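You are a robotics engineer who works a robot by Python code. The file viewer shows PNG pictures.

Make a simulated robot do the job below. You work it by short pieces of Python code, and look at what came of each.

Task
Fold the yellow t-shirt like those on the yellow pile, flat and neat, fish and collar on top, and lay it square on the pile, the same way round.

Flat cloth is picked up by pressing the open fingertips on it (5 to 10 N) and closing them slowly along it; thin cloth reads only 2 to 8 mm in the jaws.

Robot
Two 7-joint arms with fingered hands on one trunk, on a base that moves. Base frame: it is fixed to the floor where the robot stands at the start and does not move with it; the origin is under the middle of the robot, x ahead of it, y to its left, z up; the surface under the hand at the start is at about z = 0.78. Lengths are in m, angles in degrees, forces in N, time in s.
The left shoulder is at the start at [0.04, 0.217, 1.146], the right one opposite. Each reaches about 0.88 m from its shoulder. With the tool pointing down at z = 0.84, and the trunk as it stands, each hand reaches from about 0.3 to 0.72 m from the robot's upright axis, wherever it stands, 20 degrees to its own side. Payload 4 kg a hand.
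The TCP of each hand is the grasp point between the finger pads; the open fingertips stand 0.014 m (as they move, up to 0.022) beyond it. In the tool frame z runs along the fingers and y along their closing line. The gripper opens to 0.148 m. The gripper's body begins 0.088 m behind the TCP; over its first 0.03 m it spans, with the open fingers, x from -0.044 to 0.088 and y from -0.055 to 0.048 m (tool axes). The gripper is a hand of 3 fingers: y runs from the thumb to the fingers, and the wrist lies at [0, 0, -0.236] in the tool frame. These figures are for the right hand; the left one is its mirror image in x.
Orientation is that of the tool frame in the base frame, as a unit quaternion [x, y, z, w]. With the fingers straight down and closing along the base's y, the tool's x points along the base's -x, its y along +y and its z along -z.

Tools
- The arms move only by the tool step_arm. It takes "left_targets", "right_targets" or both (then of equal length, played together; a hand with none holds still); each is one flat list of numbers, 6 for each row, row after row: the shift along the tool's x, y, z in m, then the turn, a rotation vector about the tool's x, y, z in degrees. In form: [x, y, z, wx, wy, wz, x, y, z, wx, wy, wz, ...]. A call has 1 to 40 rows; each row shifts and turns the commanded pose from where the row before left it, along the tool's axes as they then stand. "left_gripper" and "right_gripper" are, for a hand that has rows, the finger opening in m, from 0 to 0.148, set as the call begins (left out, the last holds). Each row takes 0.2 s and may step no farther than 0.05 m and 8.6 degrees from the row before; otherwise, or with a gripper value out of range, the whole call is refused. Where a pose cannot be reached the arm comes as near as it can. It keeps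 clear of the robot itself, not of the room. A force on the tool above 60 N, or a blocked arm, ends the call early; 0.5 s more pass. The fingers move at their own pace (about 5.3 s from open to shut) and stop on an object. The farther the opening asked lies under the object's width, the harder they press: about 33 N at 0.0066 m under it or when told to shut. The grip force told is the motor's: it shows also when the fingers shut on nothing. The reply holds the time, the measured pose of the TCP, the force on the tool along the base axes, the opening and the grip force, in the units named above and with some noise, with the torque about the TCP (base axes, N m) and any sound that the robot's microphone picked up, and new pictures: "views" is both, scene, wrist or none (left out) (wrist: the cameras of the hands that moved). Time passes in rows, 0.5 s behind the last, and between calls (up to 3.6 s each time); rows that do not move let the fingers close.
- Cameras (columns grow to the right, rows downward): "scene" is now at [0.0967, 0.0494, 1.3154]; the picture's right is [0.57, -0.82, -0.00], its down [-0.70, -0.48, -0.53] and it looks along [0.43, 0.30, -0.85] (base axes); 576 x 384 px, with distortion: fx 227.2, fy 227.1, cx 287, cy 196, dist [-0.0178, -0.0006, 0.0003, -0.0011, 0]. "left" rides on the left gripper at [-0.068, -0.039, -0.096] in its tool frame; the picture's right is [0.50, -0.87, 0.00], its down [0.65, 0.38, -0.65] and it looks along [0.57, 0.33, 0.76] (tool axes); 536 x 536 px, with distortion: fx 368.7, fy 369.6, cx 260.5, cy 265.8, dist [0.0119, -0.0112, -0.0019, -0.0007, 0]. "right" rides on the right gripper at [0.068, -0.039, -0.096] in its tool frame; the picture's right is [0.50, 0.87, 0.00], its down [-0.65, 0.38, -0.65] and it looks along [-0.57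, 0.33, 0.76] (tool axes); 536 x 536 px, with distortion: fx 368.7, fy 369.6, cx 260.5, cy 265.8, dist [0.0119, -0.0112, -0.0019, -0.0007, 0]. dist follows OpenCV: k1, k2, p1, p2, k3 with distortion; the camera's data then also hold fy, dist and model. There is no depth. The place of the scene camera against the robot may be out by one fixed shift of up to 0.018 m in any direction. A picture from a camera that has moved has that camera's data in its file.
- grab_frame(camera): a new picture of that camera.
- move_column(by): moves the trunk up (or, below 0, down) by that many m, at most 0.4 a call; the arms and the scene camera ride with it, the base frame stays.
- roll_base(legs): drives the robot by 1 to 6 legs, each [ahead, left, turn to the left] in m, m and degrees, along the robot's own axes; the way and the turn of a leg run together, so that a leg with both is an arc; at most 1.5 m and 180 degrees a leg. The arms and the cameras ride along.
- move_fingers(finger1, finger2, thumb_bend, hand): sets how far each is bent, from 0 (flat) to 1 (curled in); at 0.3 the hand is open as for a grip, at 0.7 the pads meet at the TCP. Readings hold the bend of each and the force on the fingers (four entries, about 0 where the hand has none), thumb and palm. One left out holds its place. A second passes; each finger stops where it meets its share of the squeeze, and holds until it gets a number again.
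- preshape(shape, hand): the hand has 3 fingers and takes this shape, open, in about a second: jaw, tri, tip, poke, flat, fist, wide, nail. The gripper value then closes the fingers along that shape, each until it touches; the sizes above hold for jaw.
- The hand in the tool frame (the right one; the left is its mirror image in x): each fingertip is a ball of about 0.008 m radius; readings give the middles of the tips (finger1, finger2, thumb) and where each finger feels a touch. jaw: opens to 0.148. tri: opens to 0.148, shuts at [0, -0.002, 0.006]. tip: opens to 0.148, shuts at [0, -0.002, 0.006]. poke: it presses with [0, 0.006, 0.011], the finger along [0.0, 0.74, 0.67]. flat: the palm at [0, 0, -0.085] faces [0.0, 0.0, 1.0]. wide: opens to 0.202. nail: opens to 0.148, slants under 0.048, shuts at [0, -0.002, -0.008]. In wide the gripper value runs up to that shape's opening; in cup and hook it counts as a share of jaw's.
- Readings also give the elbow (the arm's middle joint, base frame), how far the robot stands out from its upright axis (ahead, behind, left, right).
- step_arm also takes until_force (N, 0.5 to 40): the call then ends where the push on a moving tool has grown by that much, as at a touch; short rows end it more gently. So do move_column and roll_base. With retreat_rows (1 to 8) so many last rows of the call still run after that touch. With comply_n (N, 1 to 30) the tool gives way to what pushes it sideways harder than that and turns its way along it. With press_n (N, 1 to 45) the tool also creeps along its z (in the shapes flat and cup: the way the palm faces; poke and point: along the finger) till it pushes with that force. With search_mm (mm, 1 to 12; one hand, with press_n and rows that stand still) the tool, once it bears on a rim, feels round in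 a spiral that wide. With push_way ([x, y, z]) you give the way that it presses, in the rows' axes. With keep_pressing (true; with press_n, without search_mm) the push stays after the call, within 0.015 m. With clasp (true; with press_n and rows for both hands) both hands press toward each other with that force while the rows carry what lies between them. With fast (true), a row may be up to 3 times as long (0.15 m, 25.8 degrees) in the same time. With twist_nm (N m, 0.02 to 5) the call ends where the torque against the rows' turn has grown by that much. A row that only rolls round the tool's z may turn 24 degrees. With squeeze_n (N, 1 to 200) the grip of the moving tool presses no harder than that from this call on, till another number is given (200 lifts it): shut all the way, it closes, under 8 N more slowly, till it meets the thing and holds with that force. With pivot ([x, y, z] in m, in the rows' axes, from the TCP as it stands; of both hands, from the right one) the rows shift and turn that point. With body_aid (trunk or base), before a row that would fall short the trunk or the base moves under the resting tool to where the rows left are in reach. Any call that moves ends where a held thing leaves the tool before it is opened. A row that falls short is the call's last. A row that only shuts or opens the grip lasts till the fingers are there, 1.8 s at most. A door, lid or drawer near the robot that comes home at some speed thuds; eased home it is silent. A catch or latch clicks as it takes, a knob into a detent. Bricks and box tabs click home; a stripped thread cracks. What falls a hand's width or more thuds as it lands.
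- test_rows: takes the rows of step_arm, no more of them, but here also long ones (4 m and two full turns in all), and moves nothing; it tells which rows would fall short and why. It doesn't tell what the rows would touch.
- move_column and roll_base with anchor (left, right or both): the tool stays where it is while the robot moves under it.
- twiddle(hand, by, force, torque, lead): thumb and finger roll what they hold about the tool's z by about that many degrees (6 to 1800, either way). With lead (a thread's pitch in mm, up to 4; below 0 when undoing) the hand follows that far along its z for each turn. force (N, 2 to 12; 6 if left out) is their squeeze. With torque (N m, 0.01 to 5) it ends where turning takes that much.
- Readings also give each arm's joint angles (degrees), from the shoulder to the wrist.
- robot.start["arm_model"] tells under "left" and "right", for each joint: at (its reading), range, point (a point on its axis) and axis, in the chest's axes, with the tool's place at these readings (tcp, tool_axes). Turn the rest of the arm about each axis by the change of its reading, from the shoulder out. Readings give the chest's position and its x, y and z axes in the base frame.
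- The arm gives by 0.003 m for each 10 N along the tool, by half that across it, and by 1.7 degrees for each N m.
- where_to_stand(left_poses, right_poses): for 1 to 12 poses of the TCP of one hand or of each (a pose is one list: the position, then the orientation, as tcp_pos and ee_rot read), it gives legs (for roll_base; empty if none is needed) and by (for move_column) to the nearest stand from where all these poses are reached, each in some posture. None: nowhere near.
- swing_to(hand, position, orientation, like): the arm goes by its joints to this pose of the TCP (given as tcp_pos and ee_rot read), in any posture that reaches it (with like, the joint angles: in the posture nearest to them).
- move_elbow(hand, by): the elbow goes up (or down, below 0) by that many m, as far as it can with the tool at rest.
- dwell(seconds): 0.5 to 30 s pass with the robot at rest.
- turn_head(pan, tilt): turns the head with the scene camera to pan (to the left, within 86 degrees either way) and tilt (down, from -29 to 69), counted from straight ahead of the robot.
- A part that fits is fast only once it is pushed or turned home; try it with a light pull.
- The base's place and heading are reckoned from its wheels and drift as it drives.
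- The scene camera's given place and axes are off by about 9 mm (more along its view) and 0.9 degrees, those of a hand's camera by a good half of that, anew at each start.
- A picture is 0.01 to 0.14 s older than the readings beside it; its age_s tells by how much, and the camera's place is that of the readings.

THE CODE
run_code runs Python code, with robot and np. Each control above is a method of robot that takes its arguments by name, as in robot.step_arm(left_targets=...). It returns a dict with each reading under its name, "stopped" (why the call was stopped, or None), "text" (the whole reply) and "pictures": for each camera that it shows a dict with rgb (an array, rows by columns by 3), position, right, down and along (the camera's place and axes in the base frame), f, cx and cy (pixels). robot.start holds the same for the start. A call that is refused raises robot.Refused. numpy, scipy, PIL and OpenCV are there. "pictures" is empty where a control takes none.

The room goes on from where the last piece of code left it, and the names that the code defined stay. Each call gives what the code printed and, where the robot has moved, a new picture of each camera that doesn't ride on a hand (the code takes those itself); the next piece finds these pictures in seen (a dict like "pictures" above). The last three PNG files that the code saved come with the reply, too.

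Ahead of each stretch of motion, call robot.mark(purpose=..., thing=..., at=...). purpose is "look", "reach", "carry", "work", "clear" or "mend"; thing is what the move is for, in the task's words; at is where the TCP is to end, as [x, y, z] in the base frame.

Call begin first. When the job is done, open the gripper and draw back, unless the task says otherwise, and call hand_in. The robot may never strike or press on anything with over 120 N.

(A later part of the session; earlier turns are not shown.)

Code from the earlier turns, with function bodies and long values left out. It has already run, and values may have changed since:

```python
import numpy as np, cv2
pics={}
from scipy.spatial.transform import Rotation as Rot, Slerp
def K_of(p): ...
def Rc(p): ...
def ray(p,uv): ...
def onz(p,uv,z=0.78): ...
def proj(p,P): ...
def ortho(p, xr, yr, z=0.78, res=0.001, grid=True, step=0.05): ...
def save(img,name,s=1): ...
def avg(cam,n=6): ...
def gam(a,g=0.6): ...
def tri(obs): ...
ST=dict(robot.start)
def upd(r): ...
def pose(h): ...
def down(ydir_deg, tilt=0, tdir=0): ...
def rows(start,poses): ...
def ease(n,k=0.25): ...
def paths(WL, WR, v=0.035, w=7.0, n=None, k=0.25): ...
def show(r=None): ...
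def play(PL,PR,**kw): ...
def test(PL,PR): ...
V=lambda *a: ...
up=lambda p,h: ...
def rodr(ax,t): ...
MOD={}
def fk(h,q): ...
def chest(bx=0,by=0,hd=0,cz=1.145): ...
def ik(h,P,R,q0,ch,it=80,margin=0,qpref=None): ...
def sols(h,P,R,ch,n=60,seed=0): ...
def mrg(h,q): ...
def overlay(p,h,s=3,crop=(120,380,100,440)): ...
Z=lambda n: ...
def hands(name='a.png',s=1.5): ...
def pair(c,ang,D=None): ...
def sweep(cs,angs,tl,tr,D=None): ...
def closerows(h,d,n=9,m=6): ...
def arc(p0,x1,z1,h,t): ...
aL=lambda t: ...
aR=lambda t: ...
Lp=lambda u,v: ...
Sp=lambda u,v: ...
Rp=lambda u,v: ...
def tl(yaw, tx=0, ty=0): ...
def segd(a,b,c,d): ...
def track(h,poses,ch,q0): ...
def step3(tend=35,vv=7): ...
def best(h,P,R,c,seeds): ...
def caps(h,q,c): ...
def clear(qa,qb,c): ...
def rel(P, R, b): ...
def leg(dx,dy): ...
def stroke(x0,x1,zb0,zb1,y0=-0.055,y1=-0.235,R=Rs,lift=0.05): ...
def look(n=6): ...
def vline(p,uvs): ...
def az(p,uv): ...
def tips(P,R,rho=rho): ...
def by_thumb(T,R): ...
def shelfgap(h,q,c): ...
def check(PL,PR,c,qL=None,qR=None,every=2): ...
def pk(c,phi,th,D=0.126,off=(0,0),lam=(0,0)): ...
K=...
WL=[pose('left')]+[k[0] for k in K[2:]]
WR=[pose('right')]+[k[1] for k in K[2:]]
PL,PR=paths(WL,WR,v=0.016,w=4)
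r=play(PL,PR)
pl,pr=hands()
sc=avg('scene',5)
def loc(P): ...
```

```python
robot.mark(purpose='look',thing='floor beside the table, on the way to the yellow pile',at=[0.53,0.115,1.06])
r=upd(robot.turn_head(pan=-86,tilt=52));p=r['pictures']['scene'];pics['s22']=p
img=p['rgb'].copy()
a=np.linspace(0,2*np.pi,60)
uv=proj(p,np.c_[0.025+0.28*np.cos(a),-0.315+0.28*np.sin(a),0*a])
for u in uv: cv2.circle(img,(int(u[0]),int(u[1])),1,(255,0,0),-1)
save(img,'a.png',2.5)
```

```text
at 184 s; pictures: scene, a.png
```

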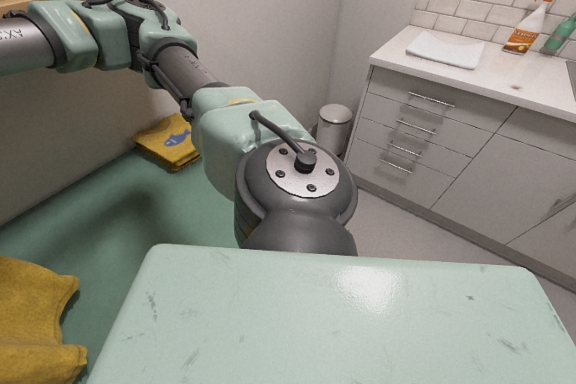

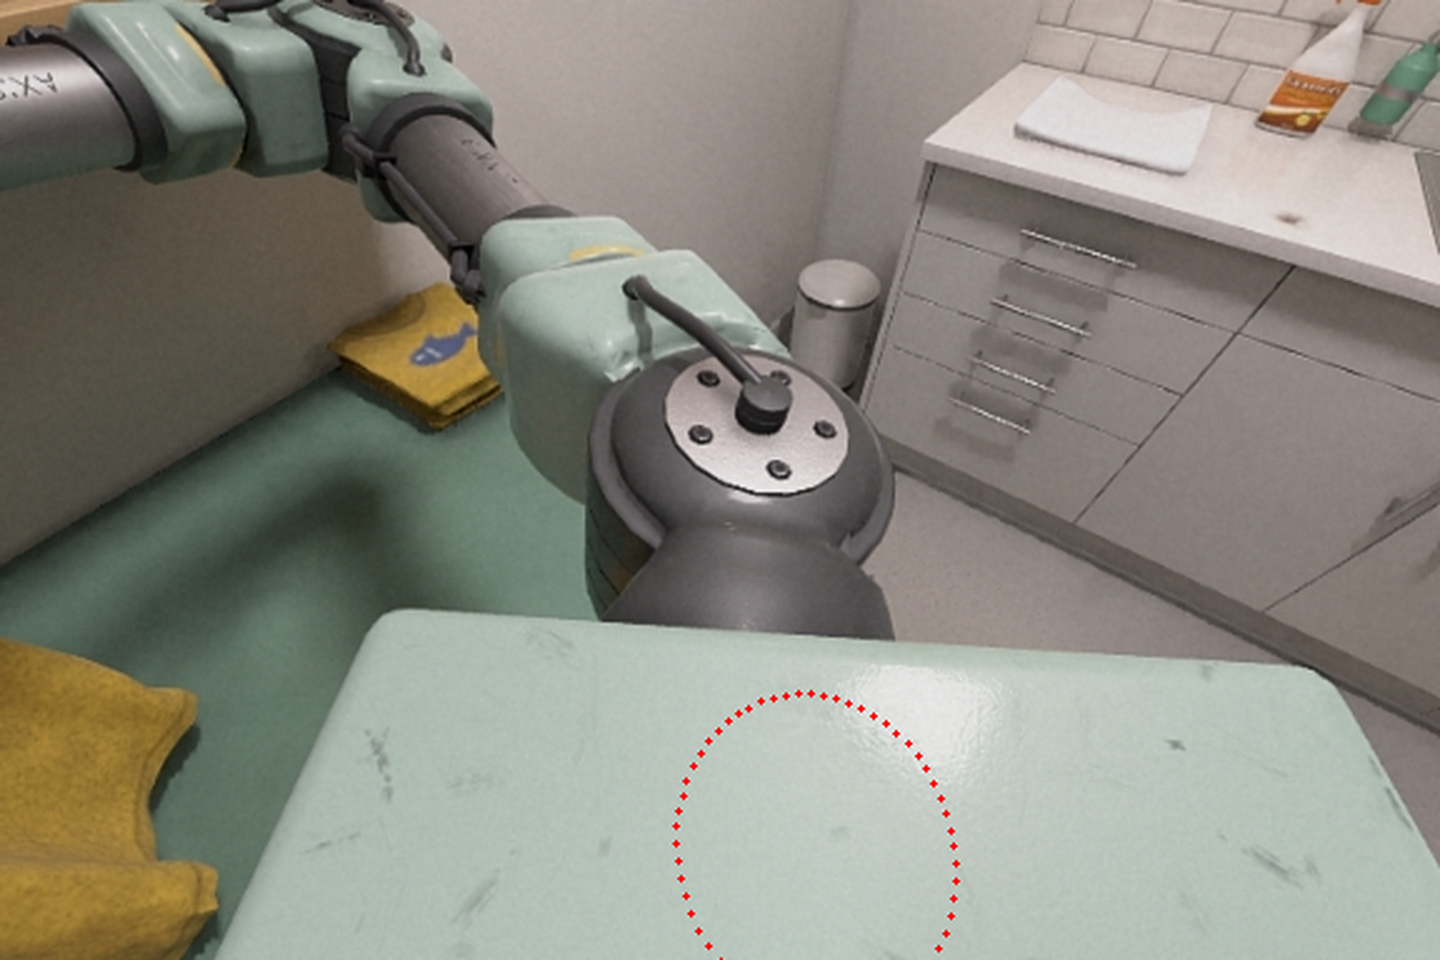

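```python
print(onz(p,(925/2.5,145/2.5),0.9),onz(p,(1075/2.5,545/2.5),0),onz(p,(1400/2.5,725/2.5),0))
for cz in (1.149,1.08):
  for bs in ((0.025,-0.315,-4),(0.025,-0.315,-7)):
    c1=chest(*bs,cz);print(cz,bs)
    s0=[]
    Rz=Rot.from_euler('z',bs[2]-29,degrees=True)
    for h in('left','right'):
        P,R=pose(h);s0.append((Rz.apply(P-V(0.0394,-0.0052,0))+V(bs[0],bs[1],cz-1.149+ (0.04 if cz<1.1 else 0)),Rz*R))
    KK=[pk((0.62,-0.44,1.09),6,62,off=(0,0.007)),pk((0.72,-0.413,1.10),-1.7,88,off=(0,0.007)),pk((0.87,-0.417,1.10),-1.7,90,off=(0,0.007)),pk((0.78,-0.414,0.97),-1.7,80,off=(0.004,0.004)),pk((0.695,-0.412,0.86),-1.7,65,off=(0.008,0))]
    PL,PR=paths([s0[0]]+[k[0] for k in KK],[s0[1]]+[k[1] for k in KK],v=0.04,w=8,k=0.01)
    check(PL,PR,c1,every=2)
```

```text
[[ 0.40926579 -1.24693953  0.9       ]] [[-0.27160587 -1.32692536  0.        ]] [[-1.03053249 -1.23082747  0.        ]]
1.149 (0.025, -0.315, -4)
0 [ 0.533 -0.469  1.07 ] e 0.000 0.000 shelf 0.151 0.108 arm 0.029 [ 119    5 -103  115   99  -95  -28] [  99   52  -81  126 -140   90   32]
2 [ 0.595 -0.448  1.086] e 0.000 0.000 shelf 0.102 0.067 arm 0.030 [ 114   11 -106  115   80  -96  -37] [  95   46  -83  124 -161   89   45]
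4 [ 0.653 -0.428  1.095] e 0.000 0.072 shelf 0.075 0.015 arm 0.075 [ 108   17 -108  113   56  -91  -46] [ 137   27 -145  117 -162   57  104]
6 [ 0.71  -0.413  1.1  ] e 0.000 0.084 shelf 0.072 0.018 arm 0.011 [ 102   21 -112  105   27  -80  -50] [ 131    6 -145  101 -162   66  114]
8 [ 0.797 -0.415  1.1  ] e 0.000 0.077 shelf 0.070 0.005 arm 0.013 [ 100   16 -115   83   15  -59  -53] [ 119    3 -145   76 -162   54  112]
10 [ 0.869 -0.417  1.1  ] e 0.000 0.056 shelf 0.052 -0.014 arm -0.040 [  96    8 -117   58    6  -40  -53] [ 112   -5 -145   55 -162   39  132]
12 [ 0.844 -0.416  1.061] e 0.000 0.061 shelf 0.077 0.009 arm -0.044 [  96   11 -117   66   11  -46  -54] [ 115   -5 -145   66 -162   43  132]
14 [ 0.788 -0.414  0.981] e 0.000 0.080 shelf 0.135 0.079 arm 0.012 [  90   15 -117   79   12  -58  -50] [ 109    3 -145   73 -162   53  111]
16 [ 0.742 -0.413  0.92 ] e 0.000 0.079 shelf 0.162 0.107 arm 0.011 [  87   16 -118   87   18  -63  -49] [ 107    4 -145   83 -162   58  111]
18 [ 0.695 -0.412  0.86 ] e 0.000 0.075 shelf 0.188 0.122 arm 0.011 [  84   17 -119   93   23  -66  -49] [ 105    6 -145   90 -162   60  111]
1.149 (0.025, -0.315, -7)
0 [ 0.526 -0.486  1.069] e 0.000 0.000 shelf 0.155 0.117 arm 0.030 [ 120    6 -104  116   99  -95  -27] [  99   50  -81  125 -140   90   32]
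2 [ 0.589 -0.452  1.085] e 0.000 0.000 shelf 0.106 0.071 arm 0.030 [ 116   14 -107  118   82  -97  -35] [  95   43  -83  123 -159   88   44]
4 [ 0.649 -0.429  1.094] e 0.000 0.060 shelf 0.076 0.021 arm 0.069 [ 110   20 -110  116   58  -94  -43] [ 134   25 -141  115 -162   56  103]
6 [ 0.706 -0.414  1.1  ] e 0.000 0.078 shelf 0.071 0.022 arm 0.009 [ 103   24 -114  109   30  -84  -48] [ 131    2 -145   99 -162   63  116]
8 [ 0.792 -0.414  1.1  ] e 0.000 0.073 shelf 0.073 0.013 arm 0.012 [ 101   20 -117   88   16  -63  -51] [ 119    0 -145   75 -162   53  114]
10 [ 0.868 -0.417  1.1  ] e 0.000 0.050 shelf 0.052 -0.005 arm -0.039 [  98   13 -118   63    7  -44  -52] [ 109   -9 -145   49 -162   37  133]
12 [ 0.845 -0.416  1.064] e 0.000 0.055 shelf 0.075 0.014 arm -0.045 [  97   15 -119   70   11  -48  -52] [ 112   -8 -145   61 -162   41  133]
14 [ 0.789 -0.414  0.983] e 0.000 0.075 shelf 0.127 0.082 arm 0.012 [  92   18 -118   83   13  -60  -48] [ 107   -1 -145   70 -162   51  112]
16 [ 0.743 -0.413  0.92 ] e 0.000 0.075 shelf 0.154 0.116 arm 0.011 [  88   20 -119   90   18  -65  -47] [ 106    1 -145   80 -162   56  112]
18 [ 0.695 -0.412  0.86 ] e 0.000 0.071 shelf 0.179 0.131 arm 0.011 [  85   21 -120   96   23  -68  -46] [ 104    2 -145   87 -162   58  112]
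1.08 (0.025, -0.315, -4)
0 [ 0.533 -0.469  1.052] e 0.000 0.000 shelf 0.163 0.119 arm 0.029 [ 124    7 -100  112  106  -96  -34] [ 105   50  -79  122 -134   94   27]
2 [ 0.594 -0.448  1.083] e 0.000 0.000 shelf 0.105 0.069 arm 0.030 [ 120   13 -100  112   89  -96  -45] [ 103   45  -80  121 -151   91   39]
4 [ 0.652 -0.429  1.095] e 0.000 0.008 shelf 0.075 0.036 arm 0.030 [ 112   18 -100  111   65  -92  -55] [ 133   30 -130  117 -162   63   92]
6 [ 0.708 -0.414  1.1  ] e 0.000 0.058 shelf 0.071 0.025 arm 0.018 [ 104   23 -103  105   36  -79  -62] [ 137    9 -145  103 -162   61  114]
8 [ 0.796 -0.415  1.1  ] e 0.000 0.055 shelf 0.071 0.005 arm -0.039 [ 102   18 -105   83   23  -57  -67] [ 131   -2 -145   81 -162   46  132]
10 [ 0.869 -0.417  1.1  ] e 0.000 0.038 shelf 0.052 -0.000 arm -0.040 [  99   10 -107   58   16  -38  -72] [ 119   -4 -145   58 -162   36  132]
12 [ 0.844 -0.416  1.062] e 0.000 0.043 shelf 0.076 0.025 arm -0.045 [  98   13 -108   68   21  -44  -71] [ 122   -3 -145   69 -162   40  133]
14 [ 0.788 -0.414  0.982] e 0.000 0.061 shelf 0.149 0.089 arm 0.016 [  93   18 -107   83   21  -58  -64] [ 117    5 -145   80 -162   53  112]
16 [ 0.742 -0.413  0.92 ] e 0.000 0.061 shelf 0.187 0.127 arm 0.016 [  90   20 -107   92   27  -65  -62] [ 116    7 -145   90 -162   58  112]
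18 [ 0.695 -0.412  0.86 ] e 0.000 0.057 shelf 0.213 0.142 arm 0.016 [  87   21 -108   99   32  -69  -60] [ 114    8 -145   98 -162   61  112]
1.08 (0.025, -0.315, -7)
0 [ 0.524 -0.487  1.05 ] e 0.000 0.000 shelf 0.168 0.129 arm 0.030 [ 124    7 -100  113  106  -96  -33] [ 105   49  -79  122 -133   94   27]
2 [ 0.585 -0.454  1.081] e 0.000 0.000 shelf 0.111 0.076 arm 0.030 [ 121   15 -101  114   92  -98  -42] [ 103   42  -80  119 -149   91   38]
4 [ 0.644 -0.431  1.094] e 0.000 0.000 shelf 0.077 0.043 arm 0.030 [ 114   21 -102  114   69  -94  -51] [ 124   33 -117  116 -162   68   79]
6 [ 0.702 -0.414  1.1  ] e 0.000 0.051 shelf 0.071 0.026 arm 0.018 [ 106   26 -104  109   40  -83  -59] [ 137    6 -145  102 -162   58  117]
8 [ 0.786 -0.414  1.1  ] e 0.000 0.053 shelf 0.073 0.011 arm -0.044 [ 103   23 -106   89   25  -62  -65] [ 132   -6 -145   81 -162   45  135]
10 [ 0.867 -0.417  1.1  ] e 0.000 0.033 shelf 0.052 0.006 arm -0.041 [ 100   15 -108   64   17  -42  -70] [ 117   -7 -145   54 -162   34  135]
12 [ 0.847 -0.416  1.066] e 0.000 0.037 shelf 0.073 0.027 arm -0.046 [ 100   17 -109   71   21  -47  -69] [ 120   -7 -145   64 -162   37  135]
14 [ 0.79  -0.414  0.984] e 0.000 0.059 shelf 0.146 0.092 arm 0.016 [  94   22 -108   86   21  -60  -63] [ 116    1 -145   76 -162   51  114]
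16 [ 0.743 -0.413  0.921] e 0.000 0.057 shelf 0.180 0.135 arm 0.016 [  91   24 -109   95   27  -67  -60] [ 115    3 -145   87 -162   56  114]
18 [ 0.695 -0.412  0.86 ] e 0.000 0.053 shelf 0.207 0.150 arm 0.016 [  87   25 -109  102   32  -72  -58] [ 113    4 -145   96 -162   59  114]
at 184 s; pictures: none, as the robot has not moved
```

```python
def sweep(h,P,R,c,q0,q3s):
    # IK with joint 3 held at given values, wrist limits lifted
    m=MOD[h];old=m['rng'].copy();out=[];q=np.array(q0,float)
    try:
        for v in q3s:
            m['rng']=old.astype(float).copy();m['rng'][4]=(-400,400);m['rng'][6]=(-400,400);m['rng'][2]=(v-1e-6,v+1e-6);m['rng'][0]=(-66,200);m['rng'][1]=(-60,147)
            q[2]=v
            q1,e,pts=ik(h,P,R,q,c,it=120)
            if e<2e-3: q=q1
            out.append((q1.round().astype(int),round(e,3),pts[3].round(2)))
    finally: m['rng']=old
    return out
for cz in(1.149,1.05):
  c1=chest(0.025,-0.315,-4,cz)
  for th,lam in((90,0),(82,0),(90,25),(82,25)):
    a,b=pk((0.86,-0.417,1.095),-1.7,th,off=(0,0.007),lam=(0,lam))
    print('cz',cz,'th',th,'lam',lam)
    for o in sweep('right',*b,c1,[95,20,-100,60,-200,50,100],[-140,-120,-90,-60,-30,0,30]): print('   ',*o)
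```

```text
cz 1.149 th 90 lam 0
    [ 105    8 -140   65 -193   56  124] 0.0 [ 0.41 -0.59  1.22]
    [  98   14 -120   65 -198   56  107] 0.0 [ 0.41 -0.62  1.18]
    [  84   18  -90   65 -204   53   83] 0.0 [ 0.4  -0.64  1.11]
    [  70   14  -60   65 -208   48   59] 0.0 [ 0.39 -0.62  1.04]
    [  60    4  -30   65 -209   42   32] 0.0 [ 0.38 -0.57  0.99]
    [  56  -11    0   65 -203   35   -3] 0.0 [ 0.37 -0.48  0.97]
    [  60  -26   30   65 -192   31  -43] 0.0 [ 0.36 -0.41  1.  ]
cz 1.149 th 82 lam 0
    [ 109    8 -140   65 -179   47  118] 0.0 [ 0.4  -0.59  1.25]
    [ 101   14 -120   65 -182   50   98] 0.0 [ 0.4  -0.62  1.21]
    [  87   18  -90   65 -188   53   72] 0.0 [ 0.4  -0.64  1.13]
    [  73   14  -60   65 -195   54   47] 0.0 [ 0.4  -0.62  1.06]
    [  63    4  -30   65 -201   52   20] 0.0 [ 0.39 -0.57  1.01]
    [  59  -12    0   65 -205   48   -8] 0.0 [ 0.38 -0.48  0.99]
    [  63  -26   30   65 -206   43  -37] 0.0 [ 0.37 -0.41  1.02]
cz 1.149 th 90 lam 25
    [ 103   16 -140   58 -243   35  174] 0.0 [ 0.4  -0.64  1.21]
    [  96   22 -120   58 -245   24  163] 0.0 [ 0.39 -0.67  1.18]
    [  84   25  -90   58 -230   10  132] 0.0 [ 0.39 -0.68  1.12]
    [  72   22  -60   58 -308  -10  196] 0.0 [ 0.38 -0.67  1.06]
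    [  63   13  -30   58 -295  -26  165] 0.0 [ 0.38 -0.62  1.01]
    [  59    0    0   58 -300  -43  148] 0.0 [ 0.38 -0.56  0.99]
    [  63  -13   30   58 -309  -57  133] 0.0 [ 0.39 -0.49  1.01]
cz 1.149 th 82 lam 25
    [ 106   16 -140   58 -243   24  184] 0.0 [ 0.39 -0.64  1.23]
    [  99   22 -120   58 -235   13  164] 0.0 [ 0.39 -0.67  1.19]
    [  87   25  -90   58 -152    8   60] 0.0 [ 0.39 -0.68  1.13]
    [  75   22  -60   58 -129   21    5] 0.0 [ 0.38 -0.67  1.08]
    [  66   13  -30   58 -138   37  -21] 0.0 [ 0.39 -0.62  1.03]
    [  62    0    0   58 -154   52  -45] 0.0 [ 0.39 -0.56  1.01]
    [  66  -13   30   58 -172   64  -68] 0.0 [ 0.39 -0.49  1.03]
cz 1.05 th 90 lam 0
    [ 115    8 -140   65 -181   48  119] 0.0 [ 0.39 -0.59  1.19]
    [ 108   14 -120   65 -184   51  100] 0.0 [ 0.39 -0.62  1.15]
    [  94   18  -90   65 -190   53   73] 0.0 [ 0.4  -0.64  1.08]
    [  80   14  -60   65 -196   53   48] 0.0 [ 0.4  -0.62  1.01]
    [  69    4  -30   66 -202   51   22] 0.0 [ 0.4  -0.57  0.95]
    [  65  -12    0   66 -205   47   -8] 0.0 [ 0.39 -0.49  0.93]
    [  69  -26   30   66 -204   41  -37] 0.0 [ 0.38 -0.41  0.96]
cz 1.05 th 82 lam 0
    [ 118    8 -140   64 -162   39  109] 0.0 [ 0.38 -0.59  1.2 ]
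    [ 111   14 -120   64 -166   45   88] 0.0 [ 0.39 -0.62  1.17]
    [  97   17  -90   64 -174   53   62] 0.0 [ 0.4  -0.64  1.1 ]
    [  84   14  -60   64 -185   59   38] 0.0 [ 0.41 -0.62  1.03]
    [  73    3  -30   64 -196   61   13] 0.0 [ 0.41 -0.57  0.97]
    [  69  -11    0   64 -207   59  -11] 0.0 [ 0.4  -0.49  0.96]
    [  73  -25   30   64 -215   52  -34] 0.0 [ 0.39 -0.41  0.98]
cz 1.05 th 90 lam 25
    [ 113   16 -140   58 -242   25  182] 0.0 [ 0.38 -0.64  1.17]
    [ 106   22 -120   58 -236   15  164] 0.0 [ 0.38 -0.67  1.13]
    [  94   25  -90   58 -162    8   70] 0.0 [ 0.39 -0.68  1.08]
    [  82   22  -60   58 -129   20    6] 0.0 [ 0.39 -0.67  1.02]
    [  72   13  -30   58 -137   36  -21] 0.0 [ 0.4  -0.63  0.97]
    [  69    0    0   58 -152   51  -46] 0.0 [ 0.4  -0.56  0.95]
    [  72  -13   30   58 -170   63  -69] 0.0 [ 0.41 -0.49  0.97]
cz 1.05 th 82 lam 25
    [ 115   16 -140   56 -253   14  203] 0.0 [ 0.38 -0.64  1.18]
    [ 108   21 -120   56 -217    3  156] 0.0 [ 0.38 -0.66  1.15]
    [  97   24  -90   56 -286  -15  210] 0.0 [ 0.39 -0.68  1.09]
    [  85   21  -60   56 -289  -31  197] 0.0 [ 0.39 -0.67  1.04]
    [  76   12  -30   56 -297  -46  185] 0.0 [ 0.4  -0.62  0.99]
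    [  72    0    0   56 -308  -60  172] 0.0 [ 0.41 -0.56  0.97]
    [  76  -13   30   56 -322  -70  157] 0.0 [ 0.41 -0.49  0.99]
at 184 s; pictures: none, as the robot has not moved
```

```python
def trial(bs,cz,lamL,lamR,thf=85,xf=0.865,q3=None,verbose=False,zf=1.095):
    c1=chest(*bs,cz);Rz=Rot.from_euler('z',bs[2]-29,degrees=True);s0=[];q0=[]
    for h in('left','right'):
        P,R=pose(h);P=Rz.apply(P-V(0.0394,-0.0052,0))+V(bs[0],bs[1],0);R=Rz*R;s0.append((P,R))
        q=ST[h+'_joint angles']
        for z in np.linspace(1.149,cz,6): q,e,_=ik(h,P,R,q,chest(*bs,z))
        q0.append(q)
    if q3 is not None: q0[1]=sweep('right',*s0[1],c1,q0[1],np.linspace(q0[1][2],q3,4))[-1][0]
    lam=lambda s:(lamL*s,lamR*s)
    KK=[pk((0.63,-0.425,1.09),4,55,off=(0,0.007),lam=lam(.7)),pk((0.72,-0.413,zf),-1.7,thf-12,off=(0,0.007),lam=lam(1)),pk((xf,-0.417,zf),-1.7,thf,off=(0,0.007),lam=lam(1)),pk((0.78,-0.414,0.97),-1.7,64,off=(0.004,0.004),lam=lam(.9)),pk((0.695,-0.412,0.86),-1.7,48,off=(0.008,0),lam=lam(.6))]
    PL,PR=paths([s0[0]]+[k[0] for k in KK],[s0[1]]+[k[1] for k in KK],v=0.025,w=6,k=0.01)
    if verbose: check(PL,PR,c1,*q0)
    qL,qR=q0;E=0;G=9;A=9;Q5=0;Q6=999;Q4=999;EZ=9;L6=999;DQ=0
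    for a,b in zip(PL,PR):
        o=np.r_[qL,qR]
        qL,eL,pL=ik('left',*a,qL,c1,margin=2);qR,eR,pR=ik('right',*b,qR,c1,margin=2)
        E=max(E,eL,eR);G=min(G,shelfgap('left',qL,c1),shelfgap('right',qR,c1));A=min(A,clear(qL,qR,c1));Q5=min(Q5,qR[4]);Q6=min(Q6,qR[5]);L6=min(L6,-qL[5]);Q4=min(Q4,qL[3],qR[3]);EZ=min(EZ,pL[3][2],pR[3][2]);DQ=max(DQ,np.abs(np.r_[qL,qR]-o).max())
    print(bs,cz,'lam',lamL,lamR,'th',thf,'q3',q3,'| e %.3f shelf %.3f arm %.3f q5R %.0f q6R %.0f q6L %.0f q4 %.0f elbz %.2f dq %.0f'%(E,G,A,Q5,Q6,L6,Q4,EZ,DQ))
    return PL,PR
for bs in((0.025,-0.315,-4),(0.032,-0.26,-8)):
  for cz in(1.06,1.0):
    for lam in((-5,12),(-10,22)):
      for q3 in(None,-55):
        trial(bs,cz,*lam,q3=q3)
```

```text
(0.025, -0.315, -4) 1.06 lam -5 12 th 85 q3 None | e 0.007 shelf 0.000 arm 0.030 q5R -162 q6R 34 q6L 47 q4 58 elbz 1.05 dq 30
(0.025, -0.315, -4) 1.06 lam -5 12 th 85 q3 -55 | e 0.007 shelf 0.000 arm 0.030 q5R -162 q6R 34 q6L 47 q4 58 elbz 1.05 dq 30
(0.025, -0.315, -4) 1.06 lam -10 22 th 85 q3 None | e 0.000 shelf 0.005 arm 0.030 q5R -158 q6R 25 q6L 53 q4 56 elbz 0.99 dq 9
(0.025, -0.315, -4) 1.06 lam -10 22 th 85 q3 -55 | e 0.000 shelf 0.005 arm 0.030 q5R -162 q6R 39 q6L 53 q4 56 elbz 0.93 dq 9
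(0.025, -0.315, -4) 1.0 lam -5 12 th 85 q3 None | e 0.000 shelf 0.005 arm 0.030 q5R -160 q6R 40 q6L 48 q4 53 elbz 0.99 dq 9
(0.025, -0.315, -4) 1.0 lam -5 12 th 85 q3 -55 | e 0.000 shelf 0.005 arm 0.030 q5R -162 q6R 42 q6L 48 q4 53 elbz 0.97 dq 10
(0.025, -0.315, -4) 1.0 lam -10 22 th 85 q3 None | e 0.000 shelf 0.005 arm 0.030 q5R -152 q6R 31 q6L 53 q4 52 elbz 0.97 dq 9
(0.025, -0.315, -4) 1.0 lam -10 22 th 85 q3 -55 | e 0.000 shelf 0.005 arm 0.030 q5R -162 q6R 46 q6L 53 q4 52 elbz 0.90 dq 9
(0.032, -0.26, -8) 1.06 lam -5 12 th 85 q3 None | e 0.000 shelf 0.004 arm 0.030 q5R -161 q6R 30 q6L 52 q4 58 elbz 1.00 dq 9
(0.032, -0.26, -8) 1.06 lam -5 12 th 85 q3 -55 | e 0.000 shelf 0.004 arm 0.030 q5R -162 q6R 32 q6L 52 q4 58 elbz 0.98 dq 12
(0.032, -0.26, -8) 1.06 lam -10 22 th 85 q3 None | e 0.000 shelf 0.005 arm 0.031 q5R -151 q6R 21 q6L 58 q4 52 elbz 0.99 dq 10
(0.032, -0.26, -8) 1.06 lam -10 22 th 85 q3 -55 | e 0.000 shelf 0.005 arm 0.031 q5R -162 q6R 38 q6L 58 q4 52 elbz 0.91 dq 10
(0.032, -0.26, -8) 1.0 lam -5 12 th 85 q3 None | e 0.000 shelf 0.004 arm 0.030 q5R -154 q6R 34 q6L 52 q4 54 elbz 0.98 dq 9
(0.032, -0.26, -8) 1.0 lam -5 12 th 85 q3 -55 | e 0.000 shelf 0.004 arm 0.030 q5R -162 q6R 42 q6L 52 q4 54 elbz 0.92 dq 10
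(0.032, -0.26, -8) 1.0 lam -10 22 th 85 q3 None | e 0.000 shelf 0.005 arm 0.031 q5R -146 q6R 29 q6L 57 q4 47 elbz 0.97 dq 10
(0.032, -0.26, -8) 1.0 lam -10 22 th 85 q3 -55 | e 0.000 shelf 0.005 arm 0.031 q5R -162 q6R 45 q6L 57 q4 47 elbz 0.88 dq 10
at 184 s; pictures: none, as the robot has not moved
```

```python
robot.mark(purpose='carry',thing='folded yellow t-shirt',at=[0.52,-0.46,1.06])
x,y,hd=ST['robot x, y, heading'];h2=np.radians(-8);dx,dy=0.028-x,-0.26-y
legs=[[0,0,-8-hd],[float(dx*np.cos(h2)+dy*np.sin(h2)),float(-dx*np.sin(h2)+dy*np.cos(h2)),0]];print(legs)
r=upd(robot.turn_head(pan=-4,tilt=32))
r=upd(robot.roll_base(legs=legs));show(r)
sc=avg('scene',5);save(sc['rgb'],'b.png',2.5)
pl,pr=hands()
```

```text
[[0, 0, -37.0], [0.024172250140970776, -0.2539068772662969, 0]]
stopped: None t 190.6
left [0.4745, -0.4025, 1.0572] z-axis [ 0.58 -0.14 -0.8 ] F [-1.4, -0.7, 0.1] open 0.0 grip 33.1 q [121.4, 3.5, -102.0, 115.5, 106.5, -93.8, -24.3] elb [0.409, -0.112, 1.335]
right [0.5044, -0.5246, 1.0631] z-axis [ 0.58  0.13 -0.81] F [0.1, 1.2, 0.4] open 0.0 grip 33.2 q [100.6, 52.7, -81.2, 125.8, -131.6, 93.3, 25.4] elb [0.228, -0.791, 1.199]
base [0.0238, -0.2651, -9.1] chest [0.0299, -0.2671, 1.1489]
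at 192 s; pictures: scene, b.png, a.png
```

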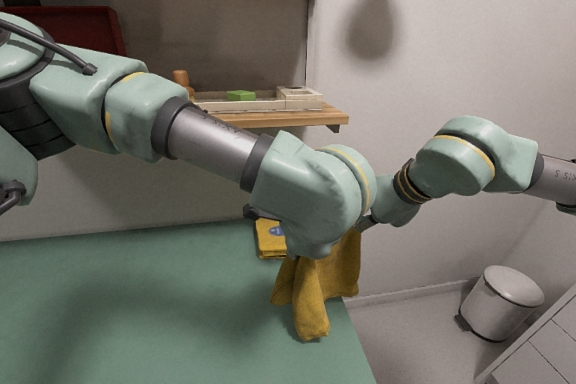

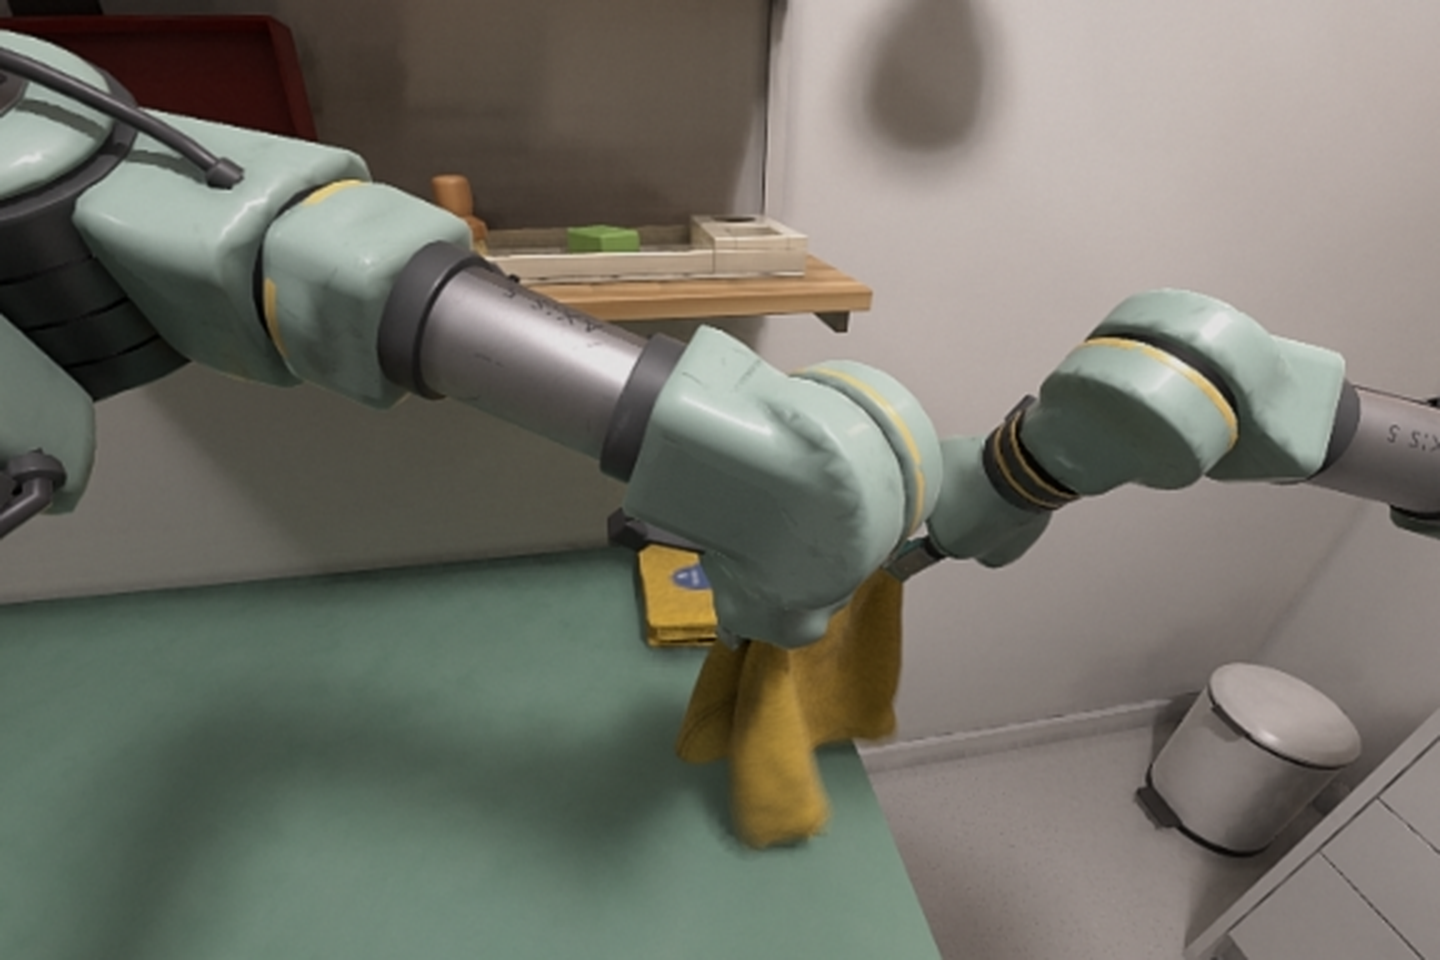

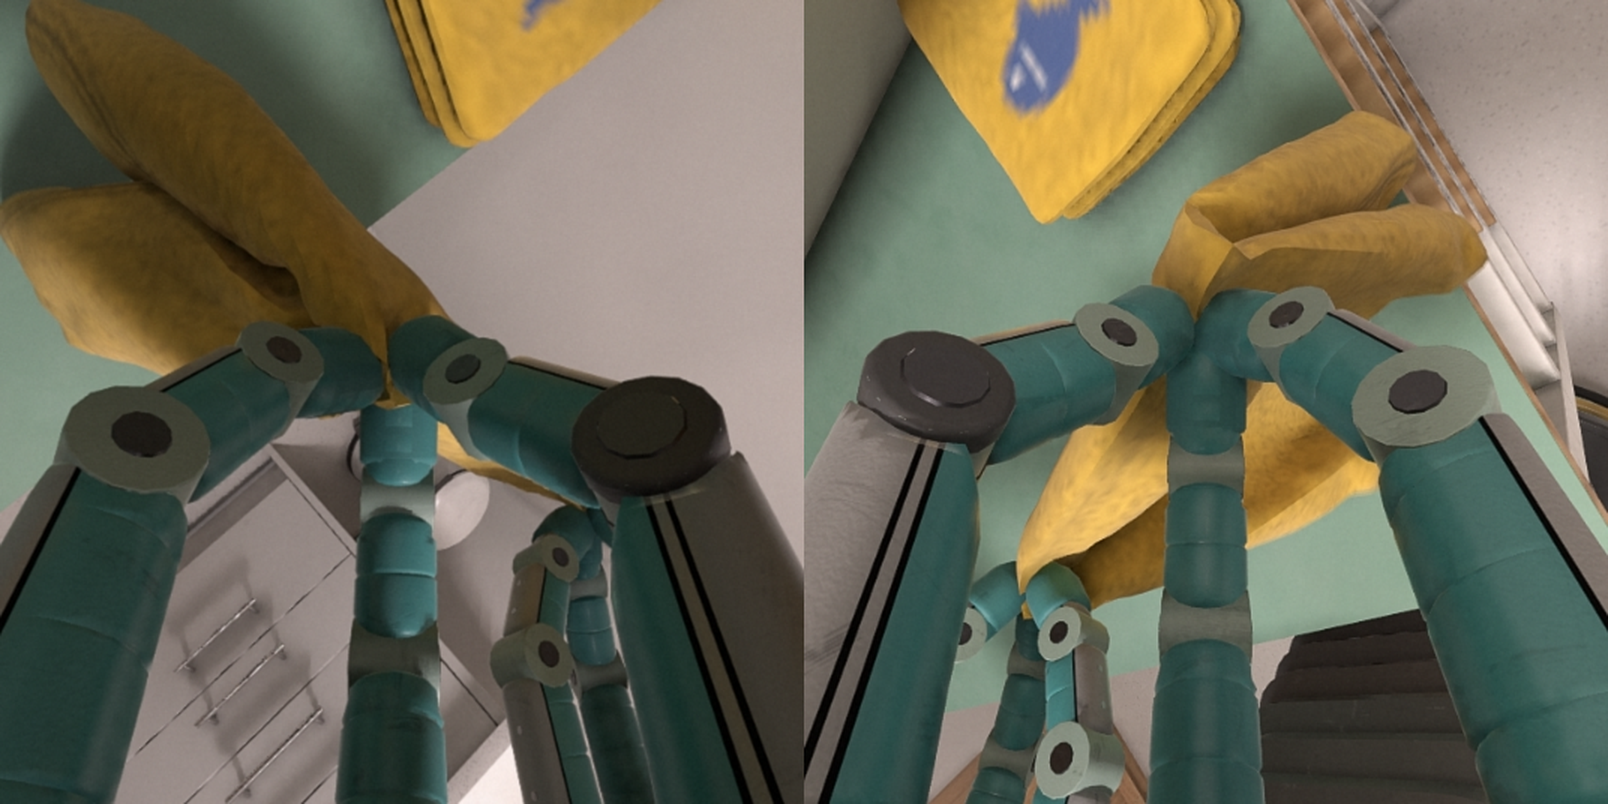

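```python
pl=avg('left',5);pr=avg('right',5);sc=avg('scene',6)
pics['l23']=pl;pics['r23']=pr;pics['s23']=sc
oa=ortho(pl,(0.60,0.95),(-0.58,-0.26),0.832,0.0005,step=0.02);ob=ortho(pr,(0.60,0.95),(-0.58,-0.26),0.832,0.0005,step=0.02)
save(np.hstack([oa,ob]),'a.png',1.3)
print('nearR',tri([(pl,(313,93)),(pr,(268.7,13))]))
for n,uv in(('shelf R front bottom',(871/2.5,309/2.5)),('shelf front bottom mid',(560/2.5,320/2.5)),('bracket front bottom',(841/2.5,333/2.5))):
    print(n,[onz(sc,uv,z)[0].round(3) for z in(1.20,1.23)])
print(sc['position'])
print('wall',onz(sc,(600/2.5,548/2.5),0.7805),onz(sc,(100/2.5,597/2.5),0.7805),'table right end',onz(sc,(860/2.5,752/2.5),0.7805),onz(sc,(940/2.5,955/2.5),0.7805))
save(sc['rgb'][95:150,300:365],'b.png',12)
```

```text
nearR (array([ 0.69248225, -0.51301603,  0.81992238]), [array([ 1.5, -1. ]), array([1.7, 1.4])])
shelf R front bottom [array([ 0.746, -0.601,  1.2  ]), array([ 0.64 , -0.546,  1.23 ])]
shelf front bottom mid [array([ 0.777, -0.266,  1.2  ]), array([ 0.666, -0.272,  1.23 ])]
bracket front bottom [array([ 0.67 , -0.533,  1.2  ]), array([ 0.578, -0.49 ,  1.23 ])]
[ 0.1635 -0.2966  1.3652]
wall [[ 0.9330459  -0.26850045  0.7805    ]] [[0.97655658 0.47742043 0.7805    ]] table right end [[ 0.4964885  -0.53371055  0.7805    ]] [[ 0.30697586 -0.52110109  0.7805    ]]
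at 192 s; pictures: a.png, b.png
```

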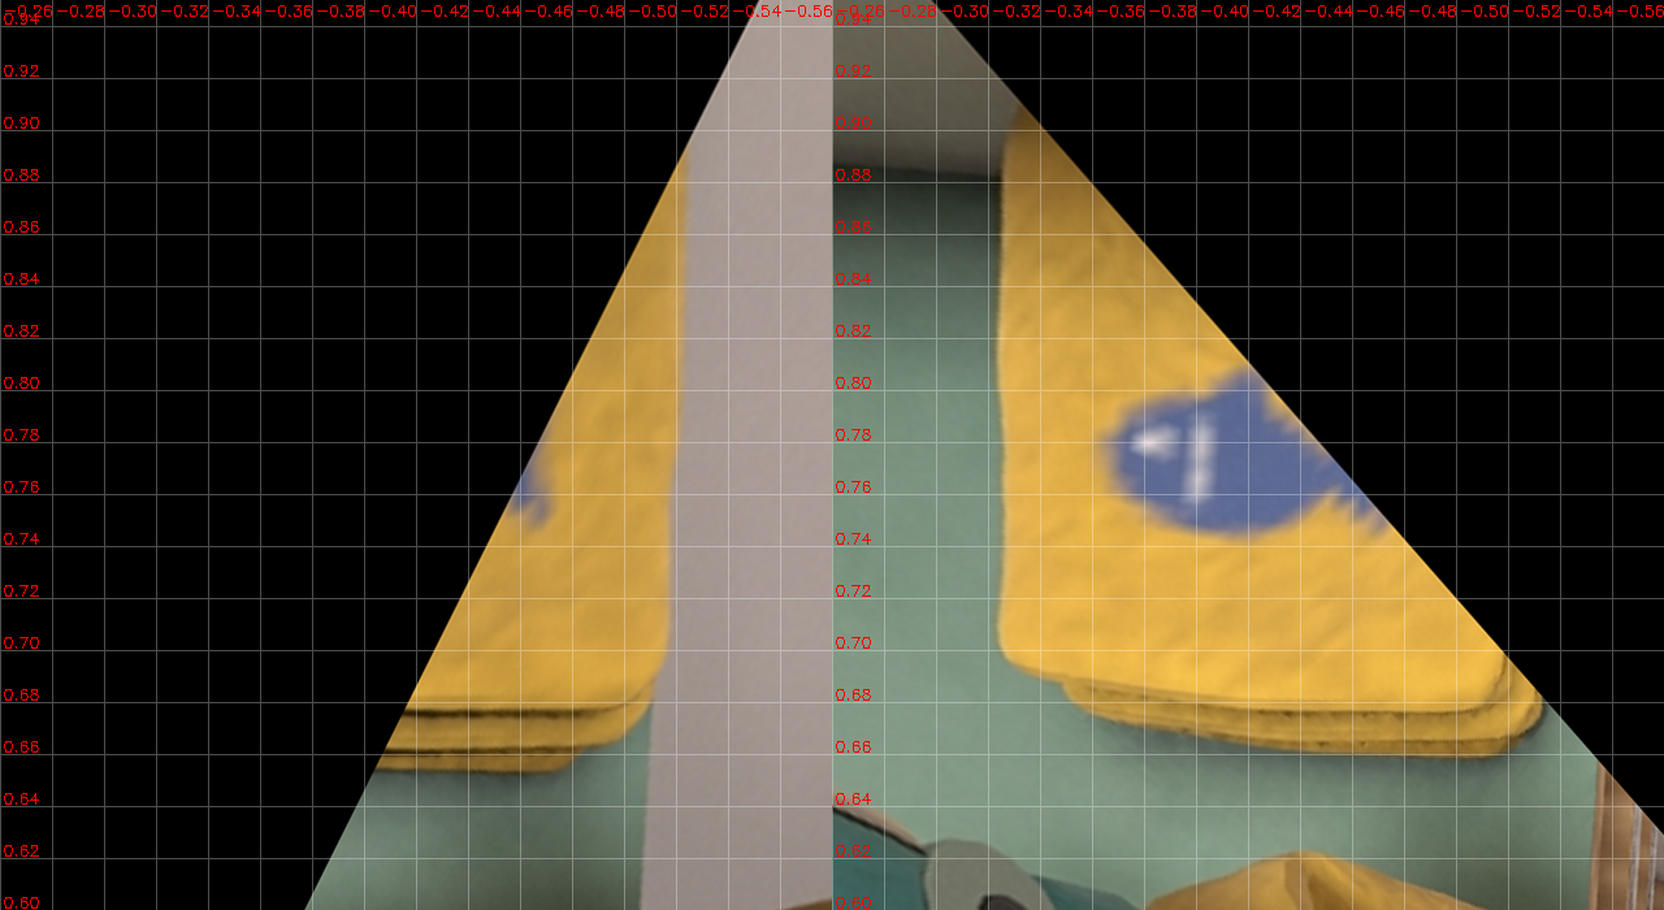

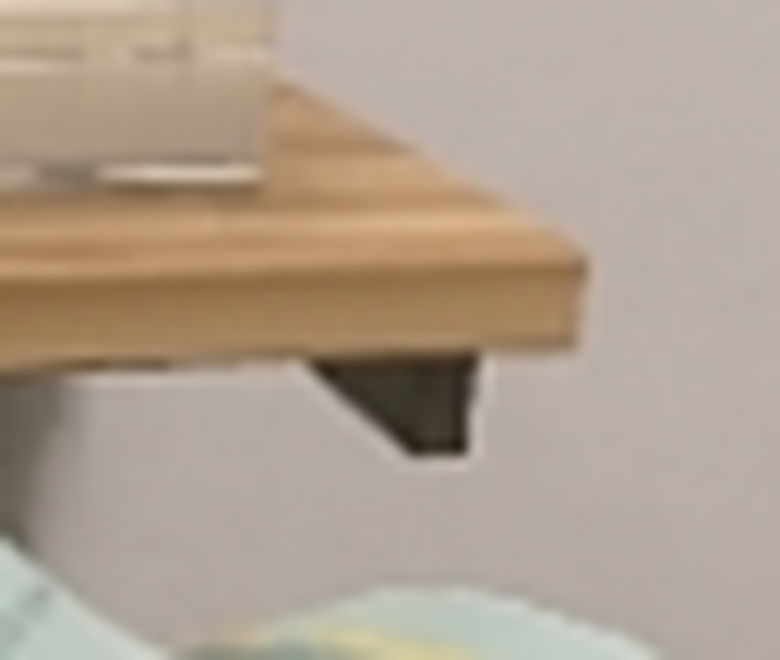

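```python
BS=tuple(ST['robot x, y, heading'])
def gap_pt(p):
    dx=max(0,0.669+0.058*p[1]-p[0]);dz=max(0,1.23-p[2],p[2]-1.26);dy=max(0,-0.555-p[1])
    g=np.sqrt(dx*dx+dy*dy+dz*dz)
    dy=max(0,-0.552-p[1],p[1]+0.518);dx=max(0,0.658-p[0]);dz=max(0,1.198-p[2])
    return min(g,np.sqrt(dx*dx+dy*dy+dz*dz))
def gaps(h,q,c):
    x,T,pts,_=fk(h,q);c0_,Cm=c;x=Cm@x+c0_;T=Cm@T
    C=caps(h,q,c);s=-1 if h=='left' else 1
    C.append((x+T@V(s*.068,-.039,-.096),x+T@V(s*.085,-.049,-.12),0.022))
    return [min(gap_pt(a+(b-a)*t)-r for t in np.linspace(0,1,8)) for a,b,r in C]
def shelfgap(h,q,c): return min(gaps(h,q,c))
cz=1.0;c1=chest(*BS,cz);q0=[]
for h in('left','right'):
    q=ST[h+'_joint angles']
    for z in np.linspace(1.149,cz,6): q,e,_=ik(h,*pose(h),q,chest(*BS,z))
    q0.append(q);print(q.round(),e)
YC=-0.421;PH=-1.5;LAM=(-8,18)
lam=lambda s:(LAM[0]*s,LAM[1]*s)
KK=[pk((0.585,-0.44,1.085),5,55,off=(0,0.008),lam=lam(.6)),pk((0.69,YC,1.097),PH,78,off=(0,0.008),lam=lam(1)),pk((0.78,YC-.002,1.097),PH,84,off=(0,0.008),lam=lam(1)),pk((0.865,YC-.004,1.095),PH,87,off=(0,0.008),lam=lam(1))]
PL,PR=paths([pose('left')]+[k[0] for k in KK],[pose('right')]+[k[1] for k in KK],v=0.025,w=6,k=0.01)
qq=check(PL,PR,c1,*q0,every=1)
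print(np.round(gaps('left',qq[0],c1),3),np.round(gaps('right',qq[1],c1),3))
```

```text
[ 134.    6.  -94.  101.  127. -100.  -41.] 1.0302392360430994e-05
[ 118.   46.  -78.  109. -119.  105.   11.] 1.0070773324284497e-05
0 [ 0.509 -0.458  1.067] e 0.000 0.000 shelf 0.167 0.126 arm 0.030 [ 133    7  -94  101  123 -101  -43] [ 115   46  -76  109 -121  101   13]
1 [ 0.529 -0.453  1.073] e 0.000 0.000 shelf 0.150 0.116 arm 0.032 [ 132    8  -95  101  118 -102  -46] [ 113   46  -75  109 -123   97   16]
2 [ 0.55  -0.448  1.078] e 0.000 0.000 shelf 0.133 0.105 arm 0.033 [ 130    9  -95  100  113 -102  -48] [ 111   46  -73  108 -125   92   18]
3 [ 0.57  -0.443  1.082] e 0.000 0.000 shelf 0.117 0.090 arm 0.034 [ 129   10  -96  100  108 -102  -50] [ 108   45  -71  108 -127   87   21]
4 [ 0.591 -0.439  1.086] e 0.000 0.000 shelf 0.103 0.076 arm 0.035 [ 127   11  -96  100  102 -102  -53] [ 105   45  -70  107 -130   82   24]
5 [ 0.612 -0.434  1.089] e 0.000 0.000 shelf 0.090 0.063 arm 0.036 [ 125   12  -97  101   94 -102  -54] [ 103   44  -69  107 -134   78   26]
6 [ 0.634 -0.428  1.093] e 0.000 0.000 shelf 0.080 0.052 arm 0.037 [ 122   13  -97  101   87 -100  -56] [ 100   43  -69  106 -139   73   28]
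7 [ 0.655 -0.424  1.095] e 0.000 0.000 shelf 0.071 0.043 arm 0.037 [120  14 -98 100  79 -99 -58] [  97   41  -68  104 -143   68   31]
8 [ 0.677 -0.421  1.097] e 0.000 0.000 shelf 0.061 0.038 arm 0.038 [117  15 -98  99  70 -96 -61] [  94   40  -67  102 -148   62   33]
9 [ 0.7   -0.421  1.097] e 0.000 0.000 shelf 0.052 0.035 arm 0.038 [115  15 -99  96  63 -92 -63] [  91   38  -66   99 -151   57   33]
10 [ 0.723 -0.421  1.097] e 0.000 0.000 shelf 0.045 0.033 arm 0.038 [113  15 -99  92  58 -88 -66] [  90   35  -66   93 -151   53   32]
11 [ 0.747 -0.422  1.097] e 0.000 0.000 shelf 0.044 0.031 arm 0.038 [ 112   14 -100   87   54  -83  -69] [  90   33  -65   88 -150   48   30]
12 [ 0.771 -0.423  1.097] e 0.000 0.000 shelf 0.046 0.032 arm 0.038 [ 110   13 -100   82   50  -78  -72] [  89   30  -65   81 -148   43   28]
13 [ 0.794 -0.423  1.097] e 0.000 0.000 shelf 0.048 0.034 arm 0.038 [ 109   12 -101   76   47  -73  -75] [  89   27  -65   74 -145   38   25]
14 [ 0.818 -0.424  1.096] e 0.000 0.000 shelf 0.050 0.033 arm 0.038 [ 108   10 -102   69   44  -67  -78] [  90   24  -66   66 -140   33   21]
15 [ 0.841 -0.424  1.096] e 0.000 0.000 shelf 0.050 0.024 arm 0.038 [ 107    8 -102   61   42  -60  -81] [  91   20  -68   56 -132   27   15]
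16 [ 0.865 -0.425  1.095] e 0.000 0.000 shelf 0.049 0.020 arm 0.038 [ 105    5 -103   52   40  -53  -84] [  93   15  -70   45 -115   21    1]
[0.187 0.119 0.074 0.049 0.082 0.076 0.055] [0.267 0.185 0.045 0.02  0.052 0.041 0.043]
at 192 s; pictures: none, as the robot has not moved
```

```python
p=pics['s20']
for uv in((370,795),(730,692),(805,690),(885,735),(990,868)):
    o=[]
    for z in(0.78,0.85,0.93):
        P=onz(p,(uv[0]/2.5,uv[1]/2.5),z)[0]-V(0.0394,-0.0052,0);P=Rot.from_euler('z',-29,degrees=True).apply(P)
        W=Rot.from_euler('z',BS[2],degrees=True).apply(P)+V(BS[0],BS[1],0)
        o.append((P[:2].round(3),'gap to table edge',round(0.305+0.058*W[1]-W[0],3)))
    print(uv,o)
```

```text
(370, 795) [(array([0.325, 0.208]), 'gap to table edge', np.float64(-0.079)), (array([0.298, 0.176]), 'gap to table edge', np.float64(-0.049)), (array([0.268, 0.14 ]), 'gap to table edge', np.float64(-0.015))]
(730, 692) [(array([ 0.301, -0.122]), 'gap to table edge', np.float64(-0.022)), (array([ 0.278, -0.112]), 'gap to table edge', np.float64(0.0)), (array([ 0.251, -0.1  ]), 'gap to table edge', np.float64(0.026))]
(805, 690) [(array([ 0.278, -0.192]), 'gap to table edge', np.float64(0.008)), (array([ 0.257, -0.172]), 'gap to table edge', np.float64(0.027)), (array([ 0.234, -0.151]), 'gap to table edge', np.float64(0.048))]
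(885, 735) [(array([ 0.213, -0.243]), 'gap to table edge', np.float64(0.078)), (array([ 0.201, -0.218]), 'gap to table edge', np.float64(0.088)), (array([ 0.187, -0.188]), 'gap to table edge', np.float64(0.099))]
(990, 868) [(array([ 0.091, -0.27 ]), 'gap to table edge', np.float64(0.203)), (array([ 0.094, -0.241]), 'gap to table edge', np.float64(0.197)), (array([ 0.097, -0.208]), 'gap to table edge', np.float64(0.19))]
at 192 s; pictures: none, as the robot has not moved
```

```python
r=upd(robot.move_column(by=-0.14,anchor='both'));show(r)
c1=chest(*ST['robot x, y, heading'],ST['chest position'][2])
PL,PR=paths([pose('left')]+[k[0] for k in KK],[pose('right')]+[k[1] for k in KK],v=0.025,w=6,k=0.01)
qq=check(PL,PR,c1,every=2);test(PL,PR)
pl,pr=hands()
```

```text
stopped: None t 194.7
left [0.4741, -0.4033, 1.058] z-axis [ 0.58 -0.14 -0.8 ] F [-0.4, -1.2, 0.6] open 0.0 grip 32.9 q [133.2, 6.0, -93.6, 102.6, 125.7, -99.3, -39.3] elb [0.364, -0.09, 1.263]
right [0.504, -0.5251, 1.064] z-axis [ 0.57  0.13 -0.81] F [0.1, 0.7, 0.1] open 0.0 grip 32.7 q [117.0, 47.7, -77.8, 111.7, -119.6, 105.0, 12.2] elb [0.227, -0.768, 1.141]
base [0.0238, -0.2651, -9.1] chest [0.0293, -0.2674, 1.013]
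0 [ 0.509 -0.459  1.067] e 0.000 0.000 shelf 0.167 0.126 arm 0.030 [ 132    7  -95  102  121 -100  -42] [ 114   47  -76  111 -121  100   14]
2 [ 0.549 -0.448  1.078] e 0.000 0.000 shelf 0.133 0.105 arm 0.033 [ 129    9  -96  102  112 -102  -46] [ 109   46  -73  110 -126   91   20]
4 [ 0.591 -0.439  1.086] e 0.000 0.000 shelf 0.103 0.076 arm 0.035 [ 126   11  -97  102  101 -102  -51] [ 104   45  -70  109 -131   82   25]
6 [ 0.634 -0.428  1.093] e 0.000 0.000 shelf 0.080 0.052 arm 0.037 [ 122   13  -98  102   86 -100  -55] [  98   43  -69  107 -140   72   30]
8 [ 0.677 -0.421  1.097] e 0.000 0.000 shelf 0.061 0.038 arm 0.038 [116  15 -99 100  69 -96 -59] [  92   40  -67  103 -150   62   34]
10 [ 0.723 -0.421  1.097] e 0.000 0.000 shelf 0.045 0.033 arm 0.038 [ 113   15 -100   93   57  -88  -65] [  89   36  -66   94 -152   52   33]
12 [ 0.771 -0.423  1.097] e 0.000 0.000 shelf 0.046 0.032 arm 0.038 [ 110   13 -102   83   49  -78  -70] [  88   30  -65   82 -150   43   30]
14 [ 0.818 -0.424  1.096] e 0.000 0.000 shelf 0.050 0.034 arm 0.038 [ 107   10 -103   70   43  -67  -75] [  89   24  -66   67 -142   32   23]
16 [ 0.865 -0.425  1.095] e 0.000 0.000 shelf 0.049 0.020 arm 0.038 [ 105    5 -105   53   38  -53  -82] [  92   16  -72   46 -117   19    5]
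every row is in reach
at 195 s; pictures: scene, a.png
```

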